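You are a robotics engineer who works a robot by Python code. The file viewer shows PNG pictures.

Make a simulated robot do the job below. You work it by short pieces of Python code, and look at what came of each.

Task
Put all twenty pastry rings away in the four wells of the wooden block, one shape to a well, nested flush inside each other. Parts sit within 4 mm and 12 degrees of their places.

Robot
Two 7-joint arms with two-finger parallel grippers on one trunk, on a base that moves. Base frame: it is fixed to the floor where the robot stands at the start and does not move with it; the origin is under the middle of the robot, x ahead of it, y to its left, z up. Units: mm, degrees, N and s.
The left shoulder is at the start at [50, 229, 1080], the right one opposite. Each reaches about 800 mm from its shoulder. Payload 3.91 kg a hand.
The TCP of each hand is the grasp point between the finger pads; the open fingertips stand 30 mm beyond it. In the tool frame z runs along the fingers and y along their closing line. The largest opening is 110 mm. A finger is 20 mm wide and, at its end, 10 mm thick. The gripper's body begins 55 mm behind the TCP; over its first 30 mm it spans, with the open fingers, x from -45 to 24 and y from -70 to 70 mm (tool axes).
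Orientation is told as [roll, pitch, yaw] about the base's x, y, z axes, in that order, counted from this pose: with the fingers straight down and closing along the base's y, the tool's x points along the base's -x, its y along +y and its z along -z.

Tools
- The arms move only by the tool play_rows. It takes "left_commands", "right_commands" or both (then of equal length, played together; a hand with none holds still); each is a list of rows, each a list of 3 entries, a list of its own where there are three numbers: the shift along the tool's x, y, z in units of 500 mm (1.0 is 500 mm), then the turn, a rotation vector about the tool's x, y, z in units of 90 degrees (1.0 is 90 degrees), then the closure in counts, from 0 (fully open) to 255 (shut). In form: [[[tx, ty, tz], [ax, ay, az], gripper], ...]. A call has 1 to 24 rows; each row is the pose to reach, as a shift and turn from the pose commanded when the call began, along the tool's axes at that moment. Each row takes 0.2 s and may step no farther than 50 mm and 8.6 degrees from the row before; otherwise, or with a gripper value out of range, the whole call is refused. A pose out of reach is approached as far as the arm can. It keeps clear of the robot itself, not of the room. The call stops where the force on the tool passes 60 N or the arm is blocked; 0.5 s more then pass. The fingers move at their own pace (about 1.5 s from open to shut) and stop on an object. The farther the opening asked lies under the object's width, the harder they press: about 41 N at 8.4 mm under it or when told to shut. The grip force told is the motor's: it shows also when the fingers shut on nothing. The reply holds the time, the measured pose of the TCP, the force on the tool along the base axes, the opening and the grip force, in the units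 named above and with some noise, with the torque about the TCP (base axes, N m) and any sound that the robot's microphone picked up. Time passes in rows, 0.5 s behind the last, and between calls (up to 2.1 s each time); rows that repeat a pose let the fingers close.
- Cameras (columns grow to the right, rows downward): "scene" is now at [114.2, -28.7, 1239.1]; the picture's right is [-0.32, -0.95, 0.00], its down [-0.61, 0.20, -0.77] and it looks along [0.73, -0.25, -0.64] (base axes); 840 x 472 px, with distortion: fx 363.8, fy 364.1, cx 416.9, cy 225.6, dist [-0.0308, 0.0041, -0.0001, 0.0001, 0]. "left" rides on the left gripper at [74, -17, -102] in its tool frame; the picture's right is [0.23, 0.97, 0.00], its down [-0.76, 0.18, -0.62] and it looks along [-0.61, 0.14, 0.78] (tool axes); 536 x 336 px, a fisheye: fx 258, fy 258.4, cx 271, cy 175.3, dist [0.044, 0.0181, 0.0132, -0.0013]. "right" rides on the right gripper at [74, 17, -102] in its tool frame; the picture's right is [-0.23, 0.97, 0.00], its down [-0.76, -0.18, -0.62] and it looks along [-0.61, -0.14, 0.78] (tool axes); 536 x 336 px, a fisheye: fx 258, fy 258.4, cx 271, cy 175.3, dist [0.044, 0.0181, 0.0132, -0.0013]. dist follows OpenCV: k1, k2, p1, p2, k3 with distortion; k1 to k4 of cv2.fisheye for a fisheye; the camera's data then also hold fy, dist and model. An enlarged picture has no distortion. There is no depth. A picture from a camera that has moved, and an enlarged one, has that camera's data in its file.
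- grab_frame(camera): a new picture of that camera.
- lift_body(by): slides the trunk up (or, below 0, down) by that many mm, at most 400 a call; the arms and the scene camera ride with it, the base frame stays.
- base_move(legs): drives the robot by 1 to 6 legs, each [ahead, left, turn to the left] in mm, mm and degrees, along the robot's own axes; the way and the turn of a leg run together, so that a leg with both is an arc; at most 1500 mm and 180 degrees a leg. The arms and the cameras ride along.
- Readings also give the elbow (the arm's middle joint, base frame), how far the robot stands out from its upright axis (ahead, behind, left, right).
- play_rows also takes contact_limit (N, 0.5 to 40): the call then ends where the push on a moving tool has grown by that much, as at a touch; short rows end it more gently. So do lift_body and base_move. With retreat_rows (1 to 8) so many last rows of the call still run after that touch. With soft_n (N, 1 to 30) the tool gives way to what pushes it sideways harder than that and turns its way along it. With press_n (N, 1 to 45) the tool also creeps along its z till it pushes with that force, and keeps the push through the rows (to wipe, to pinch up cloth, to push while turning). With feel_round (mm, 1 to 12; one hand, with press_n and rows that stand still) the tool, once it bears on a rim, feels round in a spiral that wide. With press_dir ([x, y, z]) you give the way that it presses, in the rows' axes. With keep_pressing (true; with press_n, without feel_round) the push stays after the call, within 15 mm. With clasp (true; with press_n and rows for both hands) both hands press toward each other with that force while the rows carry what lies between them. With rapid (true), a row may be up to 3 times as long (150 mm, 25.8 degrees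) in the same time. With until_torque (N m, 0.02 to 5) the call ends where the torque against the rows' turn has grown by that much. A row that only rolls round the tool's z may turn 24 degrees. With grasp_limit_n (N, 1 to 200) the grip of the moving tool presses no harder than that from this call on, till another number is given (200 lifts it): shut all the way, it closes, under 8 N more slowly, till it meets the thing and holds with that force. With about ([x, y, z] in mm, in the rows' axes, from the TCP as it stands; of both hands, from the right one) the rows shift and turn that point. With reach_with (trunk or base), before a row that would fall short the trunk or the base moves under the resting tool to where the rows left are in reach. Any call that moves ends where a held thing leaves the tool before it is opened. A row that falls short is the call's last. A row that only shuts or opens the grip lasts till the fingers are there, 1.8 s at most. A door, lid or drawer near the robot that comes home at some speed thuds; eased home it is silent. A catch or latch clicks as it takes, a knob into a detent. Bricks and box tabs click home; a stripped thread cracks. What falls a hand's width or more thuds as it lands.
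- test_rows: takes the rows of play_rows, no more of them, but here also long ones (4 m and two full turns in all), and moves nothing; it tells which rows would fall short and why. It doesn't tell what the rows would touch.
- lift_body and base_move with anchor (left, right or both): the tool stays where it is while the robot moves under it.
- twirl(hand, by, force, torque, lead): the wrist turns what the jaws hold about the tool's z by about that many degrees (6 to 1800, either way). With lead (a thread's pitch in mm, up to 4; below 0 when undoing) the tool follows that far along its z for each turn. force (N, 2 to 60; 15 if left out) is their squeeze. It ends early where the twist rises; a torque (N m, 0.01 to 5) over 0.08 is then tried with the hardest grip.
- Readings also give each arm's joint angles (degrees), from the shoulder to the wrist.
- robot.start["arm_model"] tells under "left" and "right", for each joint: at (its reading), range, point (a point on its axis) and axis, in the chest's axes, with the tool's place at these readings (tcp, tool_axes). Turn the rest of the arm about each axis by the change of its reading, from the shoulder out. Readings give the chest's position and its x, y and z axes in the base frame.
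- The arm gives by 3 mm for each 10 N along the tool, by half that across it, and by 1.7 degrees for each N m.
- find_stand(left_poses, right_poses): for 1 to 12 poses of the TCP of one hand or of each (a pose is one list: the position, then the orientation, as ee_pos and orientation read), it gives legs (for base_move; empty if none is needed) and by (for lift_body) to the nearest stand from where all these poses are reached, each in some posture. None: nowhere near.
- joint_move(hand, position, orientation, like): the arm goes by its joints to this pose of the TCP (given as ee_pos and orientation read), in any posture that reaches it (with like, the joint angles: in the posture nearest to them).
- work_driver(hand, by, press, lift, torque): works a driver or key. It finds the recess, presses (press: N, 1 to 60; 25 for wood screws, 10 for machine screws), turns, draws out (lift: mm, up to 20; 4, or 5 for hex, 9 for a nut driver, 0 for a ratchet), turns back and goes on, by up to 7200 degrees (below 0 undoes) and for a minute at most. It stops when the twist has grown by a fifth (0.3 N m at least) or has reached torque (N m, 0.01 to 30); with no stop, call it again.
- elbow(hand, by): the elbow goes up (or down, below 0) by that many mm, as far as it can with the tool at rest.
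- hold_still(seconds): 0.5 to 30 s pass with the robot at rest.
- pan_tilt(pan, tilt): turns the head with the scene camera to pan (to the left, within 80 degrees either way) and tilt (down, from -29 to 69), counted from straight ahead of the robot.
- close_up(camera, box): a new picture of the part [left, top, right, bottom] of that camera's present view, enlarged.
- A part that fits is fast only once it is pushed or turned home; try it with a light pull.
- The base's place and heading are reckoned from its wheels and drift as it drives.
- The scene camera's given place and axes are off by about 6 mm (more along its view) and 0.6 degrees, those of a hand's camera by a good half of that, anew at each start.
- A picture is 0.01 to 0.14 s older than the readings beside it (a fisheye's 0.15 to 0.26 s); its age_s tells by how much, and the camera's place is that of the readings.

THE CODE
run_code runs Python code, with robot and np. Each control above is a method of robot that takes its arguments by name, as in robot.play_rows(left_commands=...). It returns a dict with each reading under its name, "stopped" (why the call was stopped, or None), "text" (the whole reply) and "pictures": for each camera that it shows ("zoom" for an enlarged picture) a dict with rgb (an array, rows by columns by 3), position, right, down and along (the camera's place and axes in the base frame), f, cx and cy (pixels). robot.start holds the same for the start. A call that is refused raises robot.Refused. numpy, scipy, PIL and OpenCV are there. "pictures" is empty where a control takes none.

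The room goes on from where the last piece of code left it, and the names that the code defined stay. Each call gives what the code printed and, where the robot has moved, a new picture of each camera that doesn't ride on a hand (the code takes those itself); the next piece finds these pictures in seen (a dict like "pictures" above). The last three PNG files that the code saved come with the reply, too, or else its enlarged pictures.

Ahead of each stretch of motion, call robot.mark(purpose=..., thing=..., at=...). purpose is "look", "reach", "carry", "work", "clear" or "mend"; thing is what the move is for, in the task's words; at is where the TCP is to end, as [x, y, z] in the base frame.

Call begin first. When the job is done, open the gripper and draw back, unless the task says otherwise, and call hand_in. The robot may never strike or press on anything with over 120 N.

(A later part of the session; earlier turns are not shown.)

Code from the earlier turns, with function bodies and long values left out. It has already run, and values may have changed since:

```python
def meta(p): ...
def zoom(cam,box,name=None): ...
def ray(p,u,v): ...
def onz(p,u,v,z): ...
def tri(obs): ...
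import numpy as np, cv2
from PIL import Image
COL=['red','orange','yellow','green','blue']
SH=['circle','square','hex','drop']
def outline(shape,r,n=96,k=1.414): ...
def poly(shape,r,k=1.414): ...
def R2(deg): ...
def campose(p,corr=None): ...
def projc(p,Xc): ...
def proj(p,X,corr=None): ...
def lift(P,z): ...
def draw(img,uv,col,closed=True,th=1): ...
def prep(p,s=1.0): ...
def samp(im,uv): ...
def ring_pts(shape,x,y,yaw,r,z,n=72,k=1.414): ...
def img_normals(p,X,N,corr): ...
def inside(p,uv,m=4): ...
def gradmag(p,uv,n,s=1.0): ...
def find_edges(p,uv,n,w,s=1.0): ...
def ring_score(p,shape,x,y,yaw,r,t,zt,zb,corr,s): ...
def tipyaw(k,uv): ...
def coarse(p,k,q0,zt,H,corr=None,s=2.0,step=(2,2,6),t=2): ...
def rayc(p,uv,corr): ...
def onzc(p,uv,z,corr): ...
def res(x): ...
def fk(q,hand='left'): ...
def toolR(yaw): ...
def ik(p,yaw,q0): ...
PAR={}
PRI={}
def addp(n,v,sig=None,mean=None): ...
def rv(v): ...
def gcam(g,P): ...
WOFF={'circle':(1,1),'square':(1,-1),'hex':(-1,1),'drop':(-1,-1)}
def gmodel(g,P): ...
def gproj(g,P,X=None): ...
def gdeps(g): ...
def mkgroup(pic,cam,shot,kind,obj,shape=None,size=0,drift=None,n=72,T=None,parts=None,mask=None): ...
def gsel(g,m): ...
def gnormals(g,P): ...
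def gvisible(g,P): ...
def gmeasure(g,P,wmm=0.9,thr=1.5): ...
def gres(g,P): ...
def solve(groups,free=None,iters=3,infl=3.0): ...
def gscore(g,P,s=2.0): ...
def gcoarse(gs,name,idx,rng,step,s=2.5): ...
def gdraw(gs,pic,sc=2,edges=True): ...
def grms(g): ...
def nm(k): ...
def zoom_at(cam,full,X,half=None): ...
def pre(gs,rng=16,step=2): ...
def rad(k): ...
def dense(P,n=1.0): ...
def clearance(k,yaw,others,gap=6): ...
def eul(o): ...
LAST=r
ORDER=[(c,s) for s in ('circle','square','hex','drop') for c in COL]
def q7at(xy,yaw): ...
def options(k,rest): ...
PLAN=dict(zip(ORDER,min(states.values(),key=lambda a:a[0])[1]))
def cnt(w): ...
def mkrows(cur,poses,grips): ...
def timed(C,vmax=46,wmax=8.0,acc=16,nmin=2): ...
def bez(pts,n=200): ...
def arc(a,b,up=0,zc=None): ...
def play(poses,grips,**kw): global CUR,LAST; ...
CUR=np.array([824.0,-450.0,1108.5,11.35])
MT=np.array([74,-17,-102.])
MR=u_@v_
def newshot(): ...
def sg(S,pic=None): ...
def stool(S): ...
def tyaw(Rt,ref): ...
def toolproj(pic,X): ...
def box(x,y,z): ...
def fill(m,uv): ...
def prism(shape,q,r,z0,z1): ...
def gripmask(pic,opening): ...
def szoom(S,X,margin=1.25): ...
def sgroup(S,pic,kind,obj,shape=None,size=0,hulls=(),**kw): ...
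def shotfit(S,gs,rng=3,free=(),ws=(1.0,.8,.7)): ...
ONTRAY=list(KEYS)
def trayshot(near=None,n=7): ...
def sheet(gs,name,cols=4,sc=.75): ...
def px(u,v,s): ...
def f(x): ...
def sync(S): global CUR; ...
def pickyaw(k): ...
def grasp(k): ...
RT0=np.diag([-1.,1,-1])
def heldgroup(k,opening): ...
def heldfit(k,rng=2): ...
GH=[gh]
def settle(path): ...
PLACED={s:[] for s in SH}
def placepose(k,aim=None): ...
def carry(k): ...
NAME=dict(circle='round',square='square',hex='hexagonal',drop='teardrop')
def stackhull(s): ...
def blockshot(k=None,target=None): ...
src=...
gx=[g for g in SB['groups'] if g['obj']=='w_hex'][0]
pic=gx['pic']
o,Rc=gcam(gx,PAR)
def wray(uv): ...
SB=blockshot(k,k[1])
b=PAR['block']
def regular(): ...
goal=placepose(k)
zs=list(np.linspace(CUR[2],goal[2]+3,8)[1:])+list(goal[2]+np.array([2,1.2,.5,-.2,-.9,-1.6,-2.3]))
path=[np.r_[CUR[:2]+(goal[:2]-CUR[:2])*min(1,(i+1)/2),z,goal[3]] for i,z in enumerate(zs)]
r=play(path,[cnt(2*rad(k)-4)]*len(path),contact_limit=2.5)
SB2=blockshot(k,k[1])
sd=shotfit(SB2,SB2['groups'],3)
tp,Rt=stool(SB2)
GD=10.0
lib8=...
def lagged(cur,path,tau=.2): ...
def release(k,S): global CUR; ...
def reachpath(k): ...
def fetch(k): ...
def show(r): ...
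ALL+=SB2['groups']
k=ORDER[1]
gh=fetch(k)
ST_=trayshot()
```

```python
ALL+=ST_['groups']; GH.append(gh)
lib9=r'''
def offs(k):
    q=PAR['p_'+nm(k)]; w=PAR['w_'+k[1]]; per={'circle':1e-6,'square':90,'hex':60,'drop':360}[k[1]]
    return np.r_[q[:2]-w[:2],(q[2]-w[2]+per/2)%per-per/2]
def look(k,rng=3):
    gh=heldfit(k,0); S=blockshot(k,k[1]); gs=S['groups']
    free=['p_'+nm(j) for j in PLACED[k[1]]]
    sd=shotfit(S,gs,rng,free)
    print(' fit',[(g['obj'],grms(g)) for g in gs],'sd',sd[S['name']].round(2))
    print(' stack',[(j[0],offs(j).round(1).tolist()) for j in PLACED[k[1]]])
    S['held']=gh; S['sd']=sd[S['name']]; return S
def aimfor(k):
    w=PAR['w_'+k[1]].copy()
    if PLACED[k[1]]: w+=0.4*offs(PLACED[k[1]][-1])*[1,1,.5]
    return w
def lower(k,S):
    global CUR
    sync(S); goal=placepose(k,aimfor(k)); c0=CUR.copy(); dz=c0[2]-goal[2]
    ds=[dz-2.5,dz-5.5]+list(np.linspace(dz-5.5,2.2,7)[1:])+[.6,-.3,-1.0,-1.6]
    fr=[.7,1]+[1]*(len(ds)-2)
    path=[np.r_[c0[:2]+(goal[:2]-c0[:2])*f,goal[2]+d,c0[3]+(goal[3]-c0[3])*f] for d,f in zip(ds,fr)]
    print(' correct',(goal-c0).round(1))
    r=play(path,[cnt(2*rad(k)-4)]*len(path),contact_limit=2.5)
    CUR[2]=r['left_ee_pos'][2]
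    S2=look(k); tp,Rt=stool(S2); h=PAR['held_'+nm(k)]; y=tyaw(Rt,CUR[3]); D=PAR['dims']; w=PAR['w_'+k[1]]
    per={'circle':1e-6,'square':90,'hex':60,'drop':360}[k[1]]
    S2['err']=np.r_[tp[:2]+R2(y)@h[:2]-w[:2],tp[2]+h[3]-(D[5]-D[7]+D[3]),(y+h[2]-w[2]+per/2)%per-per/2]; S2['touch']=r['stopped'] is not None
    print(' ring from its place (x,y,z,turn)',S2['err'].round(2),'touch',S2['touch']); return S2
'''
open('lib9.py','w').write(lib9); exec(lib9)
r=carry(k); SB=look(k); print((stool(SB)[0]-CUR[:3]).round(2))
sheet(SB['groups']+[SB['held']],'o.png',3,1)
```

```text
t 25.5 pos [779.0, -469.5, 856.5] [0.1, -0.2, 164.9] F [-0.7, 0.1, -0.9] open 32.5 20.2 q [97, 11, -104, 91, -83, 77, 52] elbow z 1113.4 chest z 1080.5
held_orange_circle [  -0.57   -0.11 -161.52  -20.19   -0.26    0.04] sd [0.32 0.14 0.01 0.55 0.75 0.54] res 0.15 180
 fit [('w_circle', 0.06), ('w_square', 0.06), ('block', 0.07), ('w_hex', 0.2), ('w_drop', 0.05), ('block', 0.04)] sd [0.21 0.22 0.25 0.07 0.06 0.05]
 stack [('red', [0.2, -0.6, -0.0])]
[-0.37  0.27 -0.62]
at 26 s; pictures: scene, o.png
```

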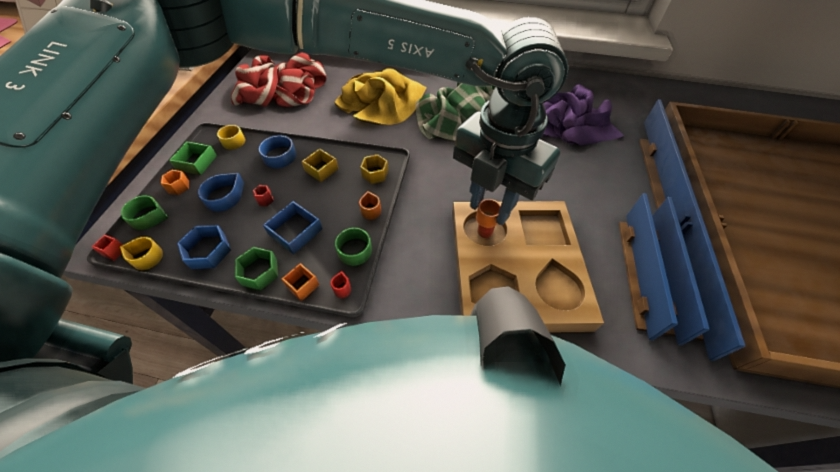

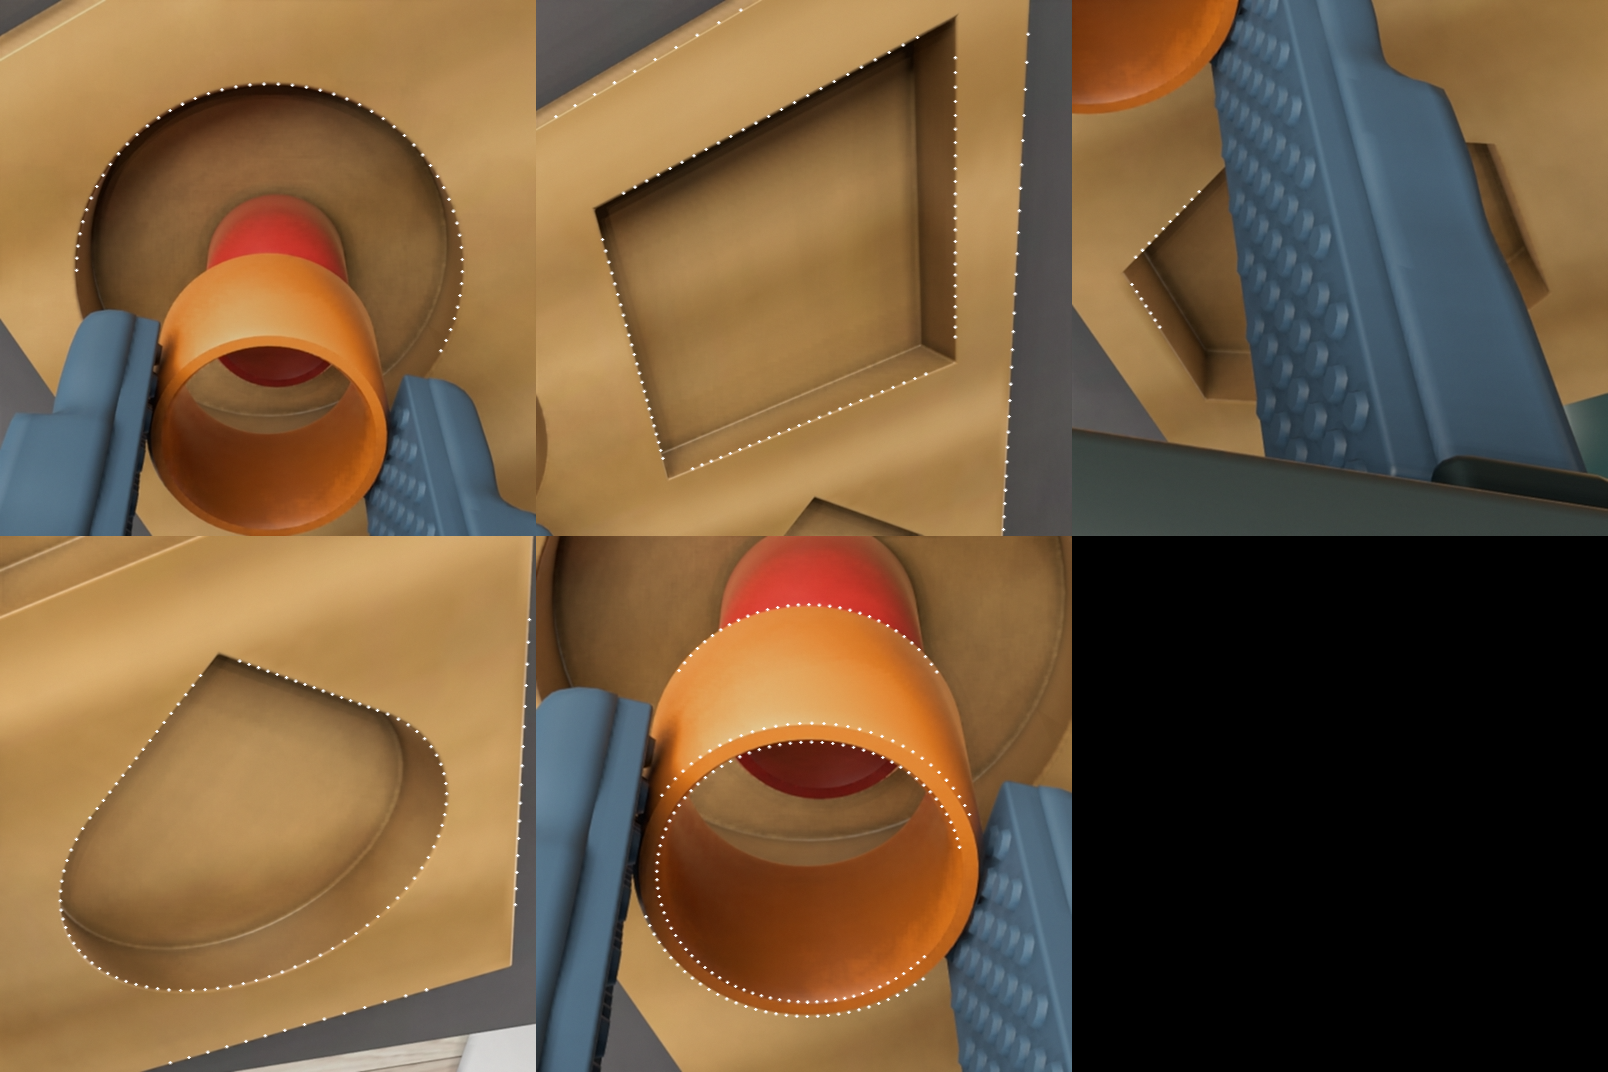

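```python
ALL+=SB['groups']
SB2=lower(k,SB)
sheet(SB2['groups']+[SB2['held']],'o.png',3,1)
```

```text
sync [-0.37  0.27 -0.62 -0.01] lean [-0.1  0.1]
 correct [  0.4  -0.5 -34.2   0. ]
t 28.6 pos [780.4, -469.1, 825.3] [0.1, -0.2, 164.9] F [-0.6, 0.4, 1.0] open 32.5 19.8 q [94, 10, -106, 90, -86, 74, 52] elbow z 1091.7 chest z 1080.5
  !! ["stopped in row 12 (left hand): the force on the tool changed by as much as was asked; the commanded pose now lies on the row's line, as far along as the tool got"]
held_orange_circle [  -0.47   -0.02 -161.52  -20.36   -0.23    0.02] sd [0.32 0.14 0.01 0.55 0.76 0.54] res 0.14 180
 fit [('w_circle', 0.07), ('w_square', 0.07), ('block', 0.03), ('w_drop', 0.04), ('block', 0.13)] sd [0.18 0.2  0.22 0.07 0.06 0.05]
 stack [('red', [0.2, -0.6, -0.0])]
 ring from its place (x,y,z,turn) [ 0.45 -0.34  1.02 -0.  ] touch True
at 29 s; pictures: scene, o.png
```

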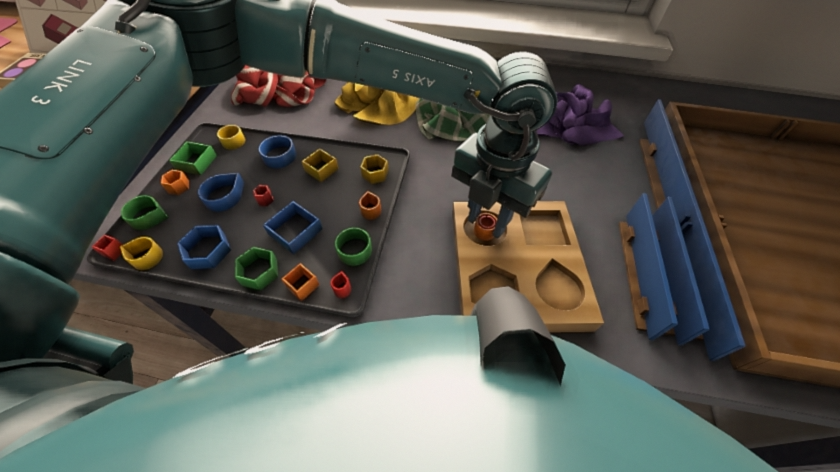

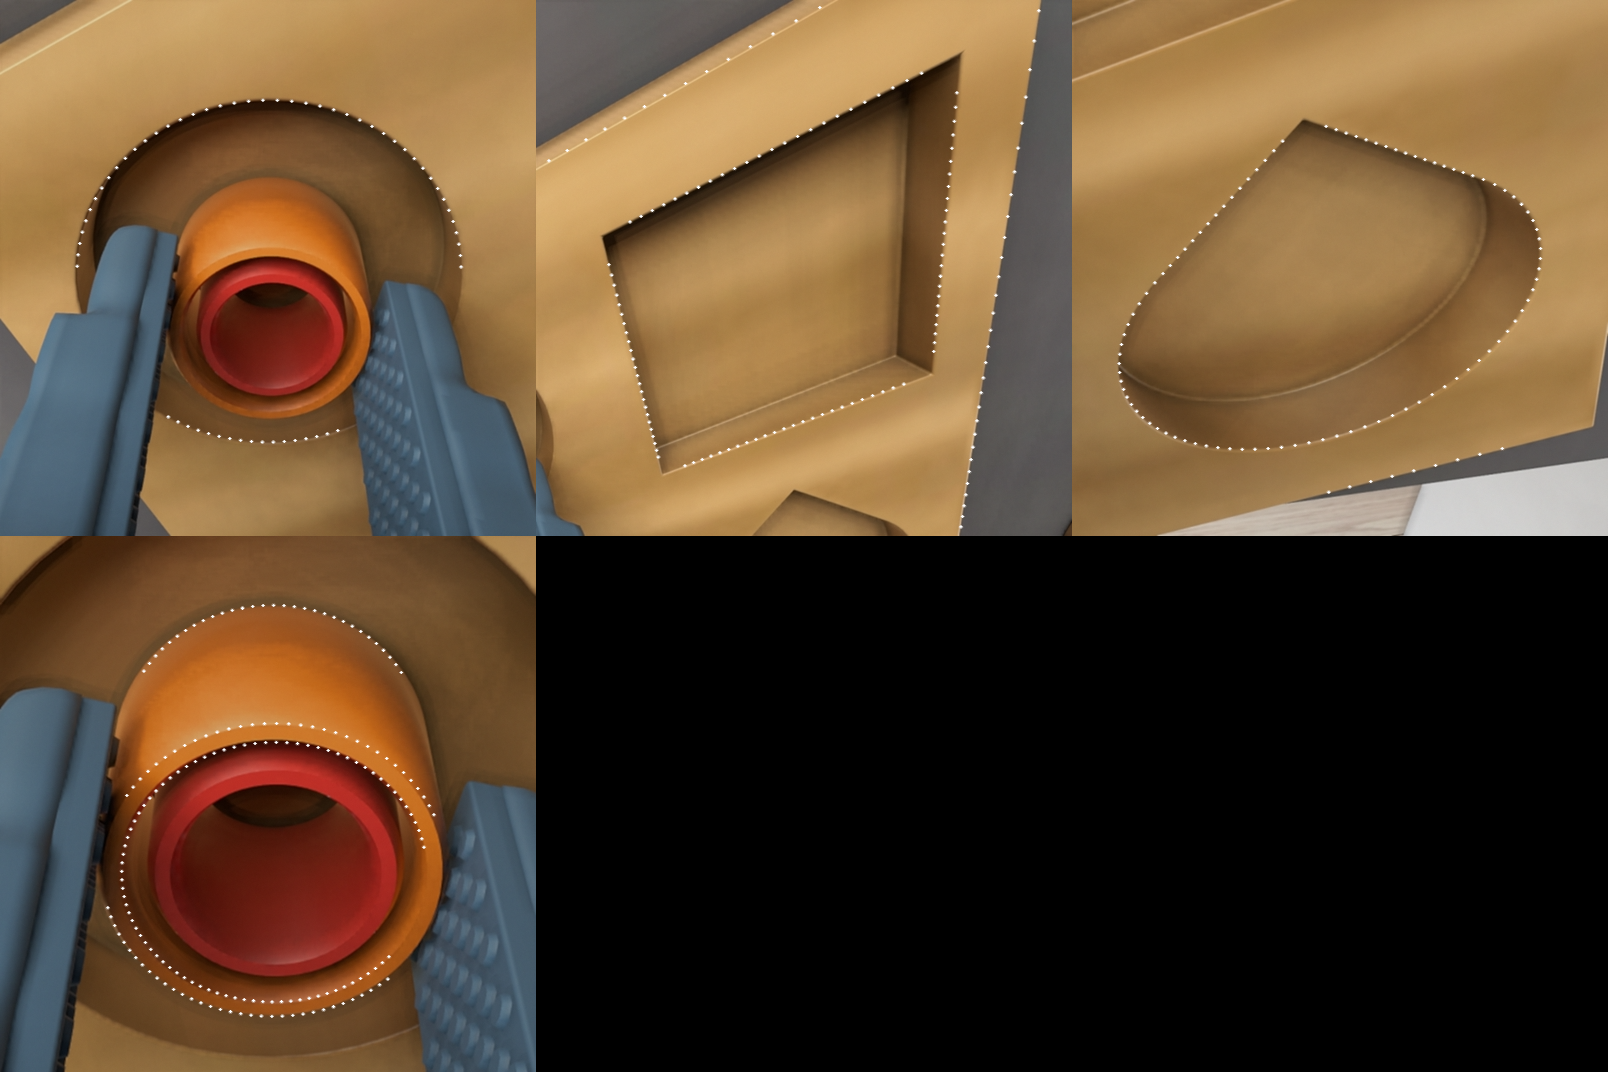

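```python
lib10=r'''
def check(k):
    """after letting go: where the rings of this well stand (the hand may still have been moving in the picture)"""
    S=blockshot(None,k[1]); PRI[S['name']][1][:]=[1.5,1.5,4,.15,.15,.15]; gs=S['groups']; PAR[S['name']][2]=-1.5
    base=[g for g in gs if g['kind']!='placed']; gcoarse(base,S['name'],[0,1,2],2,1,3.0)
    shotfit(S,gs,0,['p_'+nm(j) for j in PLACED[k[1]]],ws=(.8,.7,.6))
    for j in PLACED[k[1]]: PRI['p_'+nm(j)][0][:]=PAR['p_'+nm(j)]
    print(' let go:',[(j[0],offs(j).round(1).tolist()) for j in PLACED[k[1]]],'res',max(grms(g) or 0 for g in gs))
    assert all(np.linalg.norm(offs(j)[:2])<2.0 and abs(offs(j)[2])<4 for j in PLACED[k[1]])
    return S
def tile(pics,name,n=536):
    Image.fromarray(np.hstack([cv2.resize(p_,(n,n),interpolation=cv2.INTER_AREA) for p_ in pics])).save(name)
def wellpic(S,s):
    gs=[g for g in S['groups'] if g['obj']=='w_'+s or g['obj'].startswith('p_') and g['shape']==s]
    return gdraw(gs,gs[0]['pic'],1) if gs else S['full']['rgb']
def cycle(i):
    global k,SB,SB2,SC
    kp=ORDER[i-1]; e=SB2['err']
    assert SB2['touch'] or e[2]<1.2
    assert np.hypot(*e[:2])<1.8 and abs(e[2])<2 and abs(e[3])<3
    release(kp,SB2); SC=check(kp); pics=[wellpic(SC,kp[1])]; tile(pics,'o.png')
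    k=ORDER[i]; gh=fetch(k); h=PAR['held_'+nm(k)]; pics.append(gdraw([gh],gh['pic'],1)); tile(pics,'o.png')
    assert grms(gh)<.3 and np.abs(h[4:]).max()<2.5 and h[3]<-17.2
    r=carry(k); assert r['stopped'] is None
    SB=look(k); pics.append(wellpic(SB,k[1])); tile(pics,'o.png',400)
    assert SB['sd'][:2].max()<.45 and np.abs(PAR[SB['name']][:3]).max()<3 and np.abs(PAR['held_'+nm(k)][4:]).max()<2.5
    SB2=lower(k,SB); pics.append(gdraw([SB2['held']],SB2['held']['pic'],1)); tile(pics,'o.png',400)
'''
open('lib10.py','w').write(lib10); exec(lib10)
src=open('lib8.py').read().replace("top=goal+[0,0,42,0]","top=goal+[0,0,48,0]").replace("zc=top[2]+45","zc=top[2]+42").replace("((46,11),(48,13),(49,16))","((46,10),(48,12),(49,15))").replace("assert e<2.5","assert e<3.2"); open('lib8.py','w').write(src); exec(src)
ALL+=SB2['groups']
cycle(2)
```

```text
sync [ 0.54  0.03 -1.41 -0.13] lean [-0.06  0.08]
t 30.0 pos [781.0, -470.1, 850.3] [0.1, -0.1, 164.9] F [-0.5, -0.8, -0.1] open 41.6 0.1 q [96, 10, -104, 91, -84, 77, 52] elbow z 1105.4 chest z 1080.5
 let go: [('red', [0.2, -0.4, -0.0]), ('orange', [0.0, -0.1, -0.0])] res 0.11
('yellow', 'circle') rows 17 lag at rim 1.8 mm 0.0 deg room 33
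t 34.5 pos [799.9, 31.7, 807.3] [0.1, -0.2, 164.9] F [0.3, -0.3, 0.0] open 41.6 20.9 q [88, 51, -106, 53, -81, 76, -25] elbow z 1069.2 chest z 1079.2
held_yellow_circle [   0.73   -0.15 -159.43  -18.92   -0.15    0.55] sd [0.28 0.13 0.01 0.48 0.69 0.51] res 0.13 185
t 38.2 pos [782.7, -468.8, 856.1] [0.4, 0.1, 150.2] F [0.3, 0.1, 0.1] open 41.6 20.6 q [96, 11, -103, 91, -84, 78, 37] elbow z 1103.9 chest z 1076.7
held_yellow_circle [   0.65   -0.2  -159.43  -18.82    0.07    0.44] sd [0.27 0.13 0.01 0.47 0.69 0.52] res 0.14 184
 fit [('w_circle', 0.08), ('w_square', 0.07), ('block', 0.07), ('w_hex', 0.03), ('w_drop', 0.05), ('block', 0.09)] sd [0.22 0.23 0.25 0.07 0.07 0.05]
 stack [('red', [0.2, -0.4, -0.0]), ('orange', [0.0, -0.1, -0.0])]
sync [0.5  1.   0.49 0.2 ] lean [-0.05 -0.19]
 correct [ -0.5  -1.  -35.4  -0.2]
t 40.8 pos [781.7, -470.6, 823.1] [0.1, 0.1, 149.7] F [0.1, 0.3, 0.6] open 41.6 20.7 q [93, 10, -105, 90, -87, 75, 37] elbow z 1085.9 chest z 1076.7
  !! ["stopped in row 10 (left hand): the force on the tool changed by as much as was asked; the commanded pose now lies on the row's line, as far along as the tool got"]
held_yellow_circle [   0.67   -0.22 -159.43  -18.91   -0.09    0.29] sd [0.27 0.13 0.01 0.47 0.69 0.52] res 0.13 184
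 fit [('w_circle', 0.05), ('block', 0.05), ('w_square', 0.07), ('block', 0.04), ('w_hex', 0.08), ('w_drop', 0.03), ('block', 0.1)] sd [0.18 0.2  0.2  0.07 0.06 0.05]
 stack [('red', [0.2, -0.4, -0.0]), ('orange', [0.0, -0.1, -0.0])]
 ring from its place (x,y,z,turn) [-0.43 -0.52  0.75  0.  ] touch True
at 41 s; pictures: scene, o.png
```

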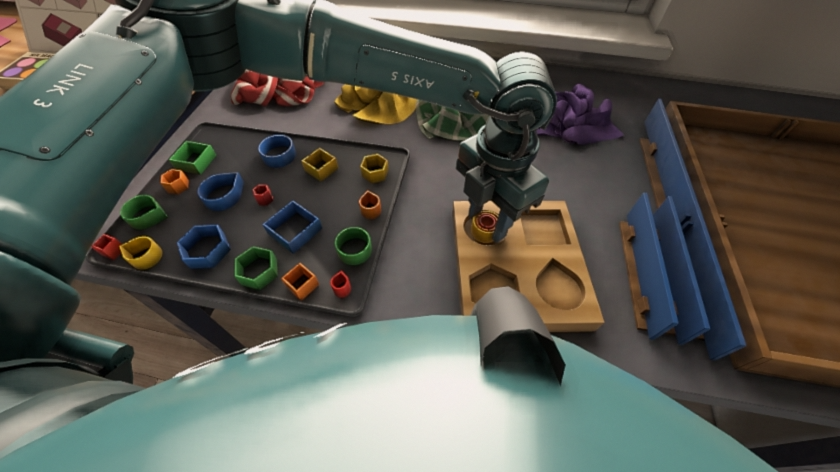

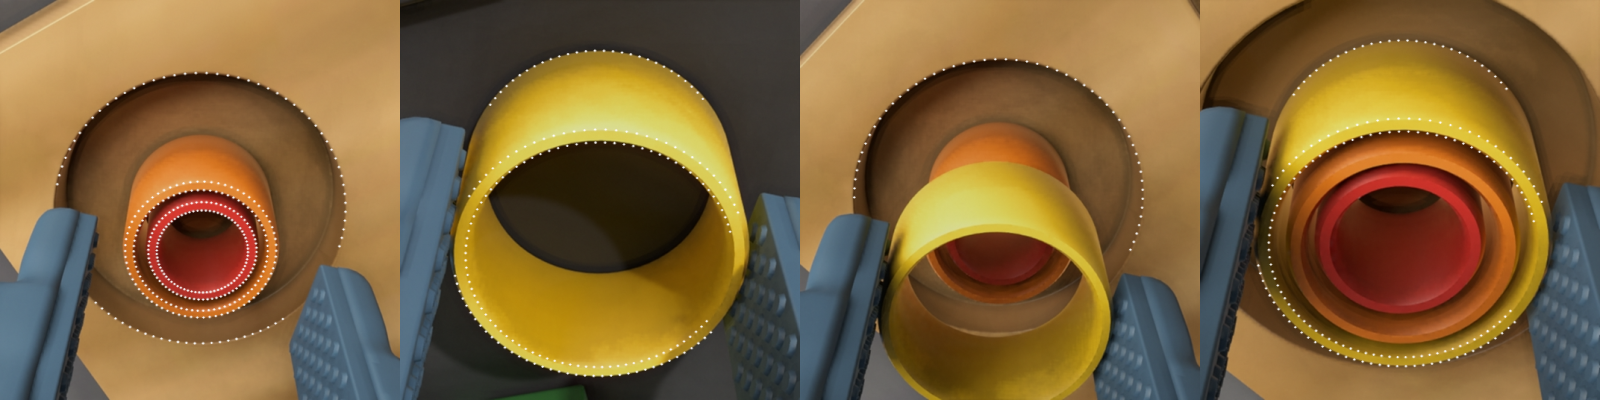

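```python
cycle(3)
```

```text
sync [-0.31 -0.61 -0.94 -0.36] lean [-0.   -0.28]
t 42.3 pos [781.2, -471.2, 848.8] [0.1, 0.1, 149.7] F [-0.3, 0.1, 1.1] open 50.3 0.0 q [95, 11, -103, 91, -85, 77, 37] elbow z 1101.1 chest z 1076.7
 let go: [('red', [0.3, -0.4, -0.0]), ('orange', [0.2, -0.2, -0.0]), ('yellow', [-0.5, -0.5, 0.0])] res 0.18
('green', 'circle') rows 11 lag at rim 1.4 mm 0.0 deg room 26
t 45.4 pos [677.5, -303.6, 808.6] [-0.1, 0.2, 150.2] F [0.1, -0.9, -0.2] open 50.6 24.3 q [94, 47, -111, 122, -97, 74, 35] elbow z 1086.5 chest z 1076.3
held_green_circle [   0.19   -0.15 -138.58  -19.55   -0.08    0.22] sd [0.24 0.14 0.01 0.43 0.64 0.5 ] res 0.13 180
t 47.9 pos [779.6, -469.2, 858.8] [0.3, 0.0, 135.4] F [-0.5, 0.3, -0.6] open 50.6 24.5 q [96, 11, -102, 91, -84, 79, 23] elbow z 1103.0 chest z 1078.7
held_green_circle [   0.32   -0.25 -138.58  -19.72    0.25    0.26] sd [0.24 0.13 0.01 0.44 0.63 0.5 ] res 0.13 183
 fit [('w_circle', 0.11), ('w_square', 0.07), ('block', 0.02), ('w_hex', 0.09), ('block', 0.08), ('w_drop', 0.05), ('block', 0.07)] sd [0.21 0.24 0.26 0.07 0.07 0.05]
 stack [('red', [0.3, -0.4, -0.0]), ('orange', [0.2, -0.2, -0.0]), ('yellow', [-0.5, -0.5, 0.0])]
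sync [-1.72  0.04  1.3   0.36] lean [-0.15 -0.08]
 correct [  1.6  -0.3 -36.   -0.4]
t 50.6 pos [781.7, -469.9, 823.4] [0.2, 0.0, 134.9] F [-0.5, 0.6, 0.8] open 50.6 24.5 q [92, 10, -105, 90, -87, 76, 22] elbow z 1089.8 chest z 1078.7
  !! ["stopped in row 11 (left hand): the force on the tool changed by as much as was asked; the commanded pose now lies on the row's line, as far along as the tool got"]
held_green_circle [   0.36   -0.28 -138.58  -19.78    0.19    0.25] sd [0.23 0.13 0.01 0.43 0.63 0.5 ] res 0.1 183
 fit [('w_circle', 0.06), ('block', 0.1), ('w_square', 0.1), ('block', 0.1), ('w_hex', 0.1), ('w_drop', 0.06), ('block', 0.11)] sd [0.18 0.2  0.21 0.06 0.06 0.05]
 stack [('red', [0.3, -0.4, -0.0]), ('orange', [0.2, -0.2, -0.0]), ('yellow', [-0.5, -0.5, 0.0])]
 ring from its place (x,y,z,turn) [ 0.9  -0.73  0.86 -0.  ] touch True
at 51 s; pictures: scene, o.png
```

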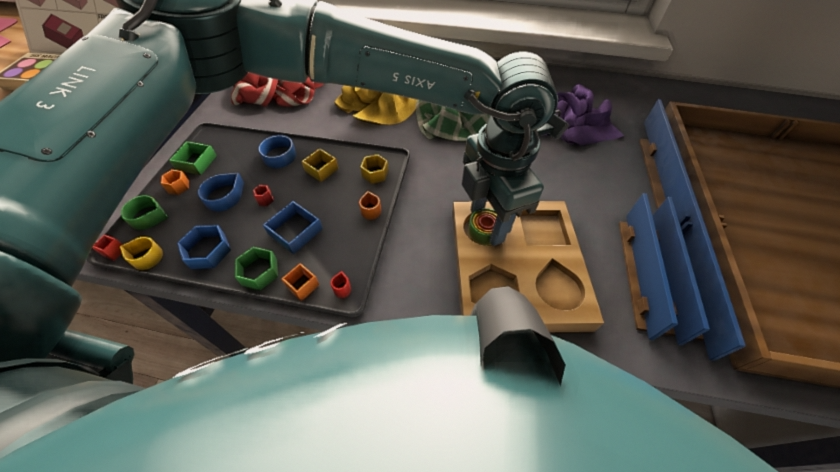

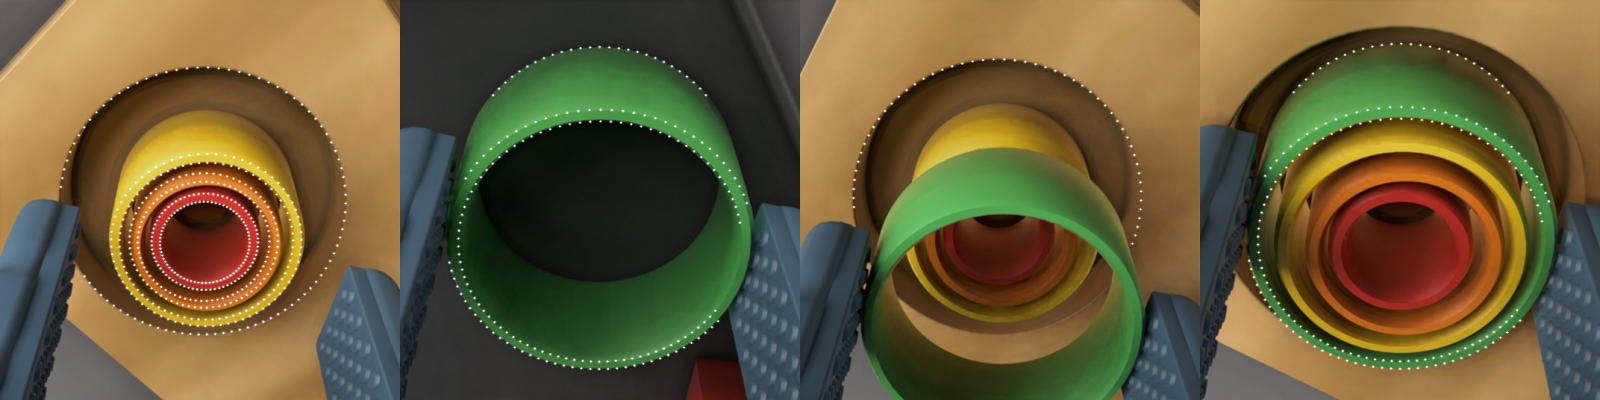

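```python
src=open('lib9.py').read().replace("sync(S); goal=placepose(k,aimfor(k))","c_=CUR.copy(); sync(S); CUR=c_+(CUR-c_)*[.6,.6,1,.6]; goal=placepose(k,aimfor(k))"); open('lib9.py','w').write(src); exec(src)
cycle(4)
```

```text
sync [ 1.12 -0.69 -0.25 -0.12] lean [-0.08 -0.13]
t 52.1 pos [781.6, -470.1, 849.6] [0.2, 0.0, 135.0] F [-0.2, -0.7, 0.4] open 60.0 0.0 q [95, 11, -103, 90, -85, 78, 22] elbow z 1099.8 chest z 1078.7
 let go: [('red', [0.3, -0.4, -0.0]), ('orange', [0.3, -0.4, -0.0]), ('yellow', [-0.2, -0.2, 0.0]), ('green', [0.6, -0.7, -0.0])] res 0.18
('blue', 'circle') rows 15 lag at rim 1.7 mm 0.1 deg room 40
t 56.1 pos [802.0, -74.0, 810.0] [0.2, -0.1, 119.9] F [0.0, 0.4, 0.7] open 60.2 24.1 q [90, 52, -105, 75, -86, 76, -49] elbow z 1072.9 chest z 1079.7
held_blue_circle [   0.44   -0.23 -116.42  -20.06   -0.03    0.68] sd [0.21 0.13 0.01 0.4  0.57 0.49] res 0.1 180
t 59.2 pos [782.2, -468.1, 857.7] [0.2, -0.1, 105.0] F [-0.9, 0.6, 0.0] open 60.2 24.6 q [95, 11, -101, 91, -85, 80, -8] elbow z 1100.8 chest z 1076.4
held_blue_circle [   0.43   -0.24 -116.42  -20.08   -0.04    0.78] sd [0.21 0.13 0.01 0.4  0.57 0.46] res 0.11 185
 fit [('w_circle', 0.11), ('w_square', 0.09), ('w_hex', 0.09), ('block', 0.04), ('w_drop', 0.04), ('block', 0.05)] sd [0.22 0.23 0.26 0.07 0.07 0.05]
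 stack [('red', [0.3, -0.4, -0.0]), ('orange', [0.3, -0.4, -0.0]), ('yellow', [-0.2, -0.2, 0.0]), ('green', [0.6, -0.7, -0.0])]
sync [ 0.92  1.33  0.34 -0.04] lean [-0.3   0.02]
 correct [ -0.3  -1.  -35.2   0. ]
t 61.8 pos [780.6, -470.9, 824.0] [0.2, -0.1, 105.0] F [-0.5, -0.7, 0.4] open 60.2 24.7 q [92, 10, -103, 90, -88, 77, -7] elbow z 1080.7 chest z 1076.3
  !! ["stopped in row 11 (left hand): the force on the tool changed by as much as was asked; the commanded pose now lies on the row's line, as far along as the tool got"]
held_blue_circle [   0.7    -0.2  -116.42  -20.62    0.13    0.24] sd [0.22 0.14 0.01 0.43 0.58 0.5 ] res 0.13 182
 fit [('w_circle', 0.08), ('block', 0.15), ('w_square', 0.05), ('w_hex', 0.12), ('block', 0.17), ('w_drop', 0.05), ('block', 0.1)] sd [0.2  0.2  0.23 0.06 0.07 0.05]
 stack [('red', [0.3, -0.4, -0.0]), ('orange', [0.3, -0.4, -0.0]), ('yellow', [-0.2, -0.2, 0.0]), ('green', [0.6, -0.7, -0.0])]
 ring from its place (x,y,z,turn) [-0.29 -0.08  0.66 -0.  ] touch True
at 62 s; pictures: scene, o.png
```

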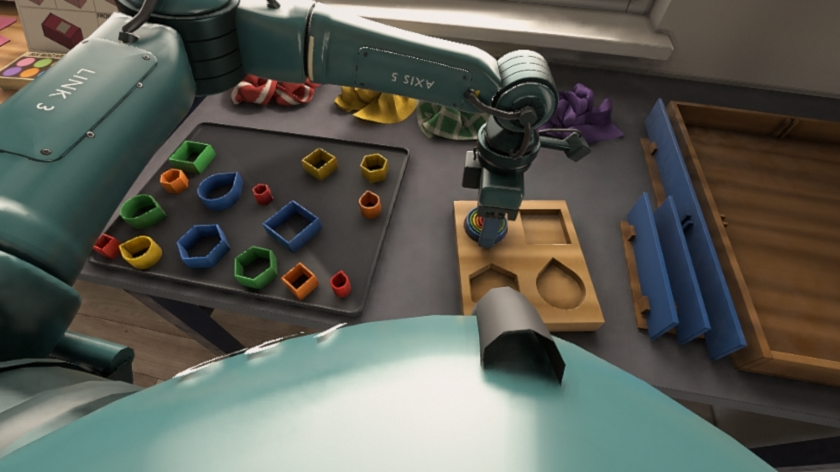

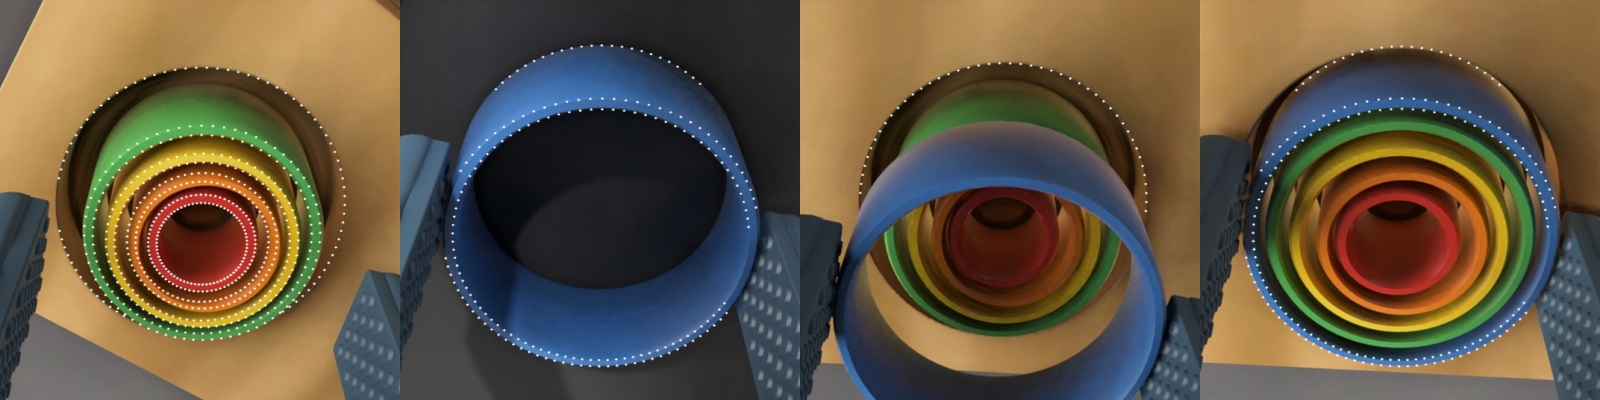

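```python
src=open('lib8.py').read().replace("    robot.mark(purpose='reach'","    t=robot.test_rows(left_commands=mkrows(CUR,path,[cnt(w+13)]*len(path)))['text']; assert t.startswith('every row'),t\n    robot.mark(purpose='reach'"); open('lib8.py','w').write(src); exec(src)
src=open('lib7.py').read().replace("    assert len(path)<=24\n","    assert len(path)<=24\n    t=robot.test_rows(left_commands=mkrows(CUR,path,[cnt(2*rad(k)-4)]*len(path)))['text']; assert t.startswith('every row'),t\n"); open('lib7.py','w').write(src); exec(src[src.index('def carry'):src.index('NAME=')])
cycle(5)
```

```text
sync [-0.34 -0.31 -0.21 -0.08] lean [-0.12  0.08]
t 63.2 pos [781.6, -470.2, 850.8] [0.1, -0.1, 105.0] F [-0.3, -0.5, 0.3] open 69.0 0.1 q [94, 11, -102, 91, -86, 79, -8] elbow z 1093.2 chest z 1076.4
 let go: [('red', [0.5, -0.3, -0.0]), ('orange', [0.3, -0.7, -0.0]), ('yellow', [0.0, -0.1, 0.0]), ('green', [0.1, -0.4, -0.0]), ('blue', [-0.4, 0.2, -0.0])] res 0.23
('red', 'square') rows 18 lag at rim 1.9 mm 0.0 deg room 16
t 68.0 pos [528.7, 32.7, 809.5] [0.0, 0.1, 93.3] F [0.5, -0.8, -0.1] open 23.1 20.2 q [99, 105, -111, 109, -96, 79, -93] elbow z 1059.1 chest z 1074.0
held_red_square [ -0.65  -2.12 -89.25 -20.22   0.15  -0.31] sd [0.44 0.28 1.2  0.76 1.42 0.53] res 0.05 134
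t 72.3 pos [814.8, -549.4, 858.5] [0.0, 0.1, 113.4] F [0.2, 0.4, 0.1] open 23.2 20.0 q [93, -5, -100, 71, -83, 81, -3] elbow z 1091.7 chest z 1076.0
held_red_square [ -0.87  -2.35 -89.96 -19.78   0.14  -0.53] sd [0.46 0.28 1.18 0.8  1.41 0.54] res 0.11 136
 fit [('w_circle', None), ('p_green_circle', 0.16), ('p_blue_circle', 0.23), ('w_square', 0.15), ('block', 0.16), ('w_hex', 0.33), ('w_drop', 0.23), ('block', 0.03)] sd [0.27 0.26 0.27 0.07 0.07 0.06]
 stack []
sync [-2.37 -0.13  0.5  -0.15] lean [-0.16 -0.14]
 correct [  1.2   0.1 -35.8   0.8]
t 75.1 pos [815.9, -548.7, 823.5] [0.2, 0.0, 114.2] F [-0.1, -0.5, 0.3] open 23.2 19.9 q [90, -6, -102, 69, -86, 78, -2] elbow z 1071.9 chest z 1075.9
  !! ["stopped in row 11 (left hand): the force on the tool changed by as much as was asked; the commanded pose now lies on the row's line, as far along as the tool got"]
held_red_square [ -1.03  -2.38 -89.43 -19.6    0.02  -0.81] sd [0.46 0.31 1.25 0.79 1.44 0.53] res 0.09 131
 fit [('w_square', 0.04), ('block', 0.18), ('w_drop', 0.09), ('block', 0.06)] sd [0.22 0.22 0.27 0.08 0.07 0.06]
 stack []
 ring from its place (x,y,z,turn) [ 1.66 -0.23  0.63  0.4 ] touch True
at 75 s; pictures: scene, o.png
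```

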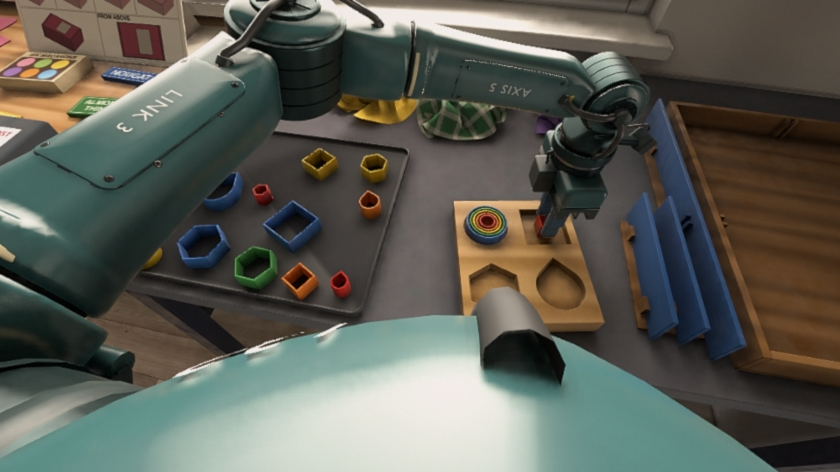

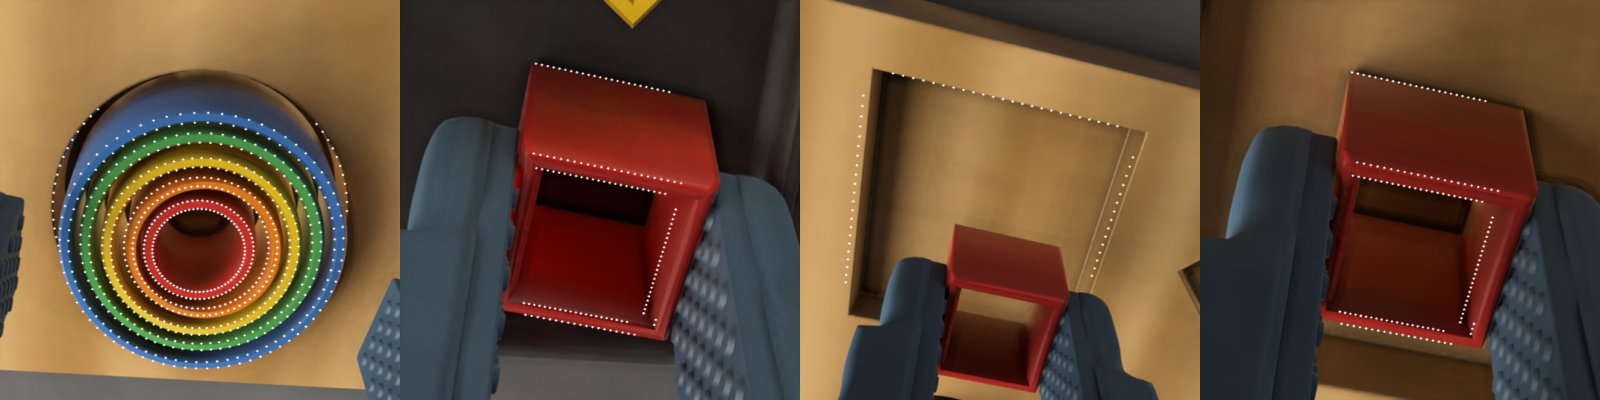

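```python
lib11=r'''
def heldgroup(k,opening):
    name='held_'+nm(k); q=PAR[name]; D=PAR['dims']
    full=robot.grab_frame(camera='left')['pictures']['left']
    X=prism(k[1],q,rad(k),q[3]-D[3],q[3]); uv=toolproj(full,X@RT0); c=(uv.min(0)+uv.max(0))/2; h=max(45,(uv.max(0)-uv.min(0)).max()/2*1.2)
    z=zoom('left',[c[0]-h,c[1]-h,c[0]+h,c[1]+h])
    m=np.zeros(z['rgb'].shape[:2],np.uint8); hh=opening/2
    if hh<21:   # only the finger under the camera can hide the rim
        fill(m,toolproj(z,box([-11,11],[-(hh-.3),-(hh+13)],[31,0]))); fill(m,toolproj(z,box([-11,12],[-(hh-.3),-(hh+19)],[6,-50])))
    g=mkgroup(z,'left',None,'held',name,k[1],COL.index(k[0]),T=(np.zeros(3),np.eye(3)),mask=m>0,n=96); g['pose0']=(RT0@MT,RT0@MR); return g
def heldfit(k,rng=2):
    name='held_'+nm(k)
    if name not in PAR or rng:
        y=PAR[nm(k)][2]-PLANNED[k]
        if k[1]=='square': y=90*np.round(y/90)
        if k[1]=='hex': y=30+60*np.round((y-30)/60)
        addp(name,[0,-.18,y,GD-30,0,.3],[2,.12,{'circle':.01,'drop':3}.get(k[1],.4),1.5,.5,.8])
    g=heldgroup(k,LAST['left_opening'])
    if rng: gcoarse([g],name,[0,3]+([2] if k[1]=='drop' else []),2.5,.5,2.0)
    for w in(.8,.6,.6):
        gmeasure(g,PAR,w); sd=solve([g],free=[name],iters=2)
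    print(name,PAR[name].round(2),'res',grms(g),'found %.2f'%g['frac']); return g
def quality(gs):
    """mean edge strength right on the model's lines"""
    tot=0;n=0
    for g in gs:
        h=dict(g)
        if gvisible(h,PAR).sum()<3: continue
        X,N,uv,nn,ppm,o=gnormals(h,PAR); v=np.sqrt(gradmag(h['pic'],uv,nn,1.0)); tot+=v.sum(); n+=len(v)
    return tot/max(n,1)
def shotfit(S,gs,rng=3,free=(),ws=(1.0,.8,.7)):
    name=S['name']; v=PAR[name]; v0=v.copy(); base=[g for g in gs if g['kind']!='placed'] or gs
    def run(start,groups,fr,ws):
        v[:]=start
        for w in ws:
            for g in groups: gmeasure(g,PAR,w)
            sd=solve(groups,free=[name]+list(fr),iters=2)
        return sd
    if rng:
        starts=[v0.copy()]
        for dz in(-1.5,0,1.5):
            v[:]=v0; v[2]+=dz; gcoarse(base,name,[0,1],rng,.75,2.0); starts.append(v.copy())
        out=[]
        for s0 in starts: run(s0,base,(),(1.0,.8)); out.append((quality(base),v.copy()))
        out.sort(key=lambda a:-a[0]); v0=out[0][1]
    sd=run(v0,gs,free,ws[1:] if rng else ws); S['q']=quality(base)
    rs=np.concatenate([np.abs(gres(g,PAR)*g['sig']/g['ppm']) for g in base if g.get('e') is not None]); S['good']=float((rs<.25).mean())
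    return sd
PLANNED={}
'''
open('lib11.py','w').write(lib11); exec(lib11)
src=open('lib8.py').read().replace("ONTRAY.remove(k); g=heldfit(k)","ONTRAY.remove(k); PLANNED[k]=goal[3]; g=heldfit(k)"); open('lib8.py','w').write(src); exec(src)
src=open('lib9.py').read().replace("'sd',sd[S['name']].round(2))","'shift',PAR[S['name']][:3].round(1),'q %.2f good %.2f'%(S['q'],S['good']))"); open('lib9.py','w').write(src); exec(src)
PLANNED[k]=PLAN[k][0]
gh=heldfit(k,2)
print('hover was',PAR[SB['name']].round(2),quality([g for g in SB['groups'] if g['kind']!='placed'])); PAR[SB['name']][:]=0; shotfit(SB,SB['groups'],3); print('now',PAR[SB['name']].round(2),SB['q'],SB['good'])
def seated(k):
    S2=look(k); tp,Rt=stool(S2); h=PAR['held_'+nm(k)]; y=tyaw(Rt,CUR[3]); D=PAR['dims']; w=PAR['w_'+k[1]]
    per={'circle':1e-6,'square':90,'hex':60,'drop':360}[k[1]]
    S2['err']=np.r_[tp[:2]+R2(y)@h[:2]-w[:2],tp[2]+h[3]-(D[5]-D[7]+D[3]),(y+h[2]-w[2]+per/2)%per-per/2]; print(S2['err'].round(2)); return S2
SB2=seated(k); SB2['touch']=True
sheet(SB2['groups']+[SB2['held']]+SB['groups'],'o.png',4,.75)
```

```text
held_red_square [ -1.67  -0.18 -89.93 -18.54  -0.     0.1 ] res 0.1 found 1.00
hover was [-1.94 -0.6  -0.31 -0.03  0.08  0.01] 2.8807218
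now [-0.6  -0.39  1.25  0.    0.07 -0.05] 4.2023606 0.9365079365079365
held_red_square [ -1.62  -0.18 -89.92 -18.61  -0.01   0.07] res 0.09 found 1.00
 fit [('w_square', 0.04), ('block', 0.18), ('w_drop', 0.09), ('block', 0.07)] shift [ 0.5 -0.3 -0.6] q 4.29 good 0.97
 stack []
[-0.1  -1.66  1.62 -0.1 ]
at 75 s; pictures: o.png
```

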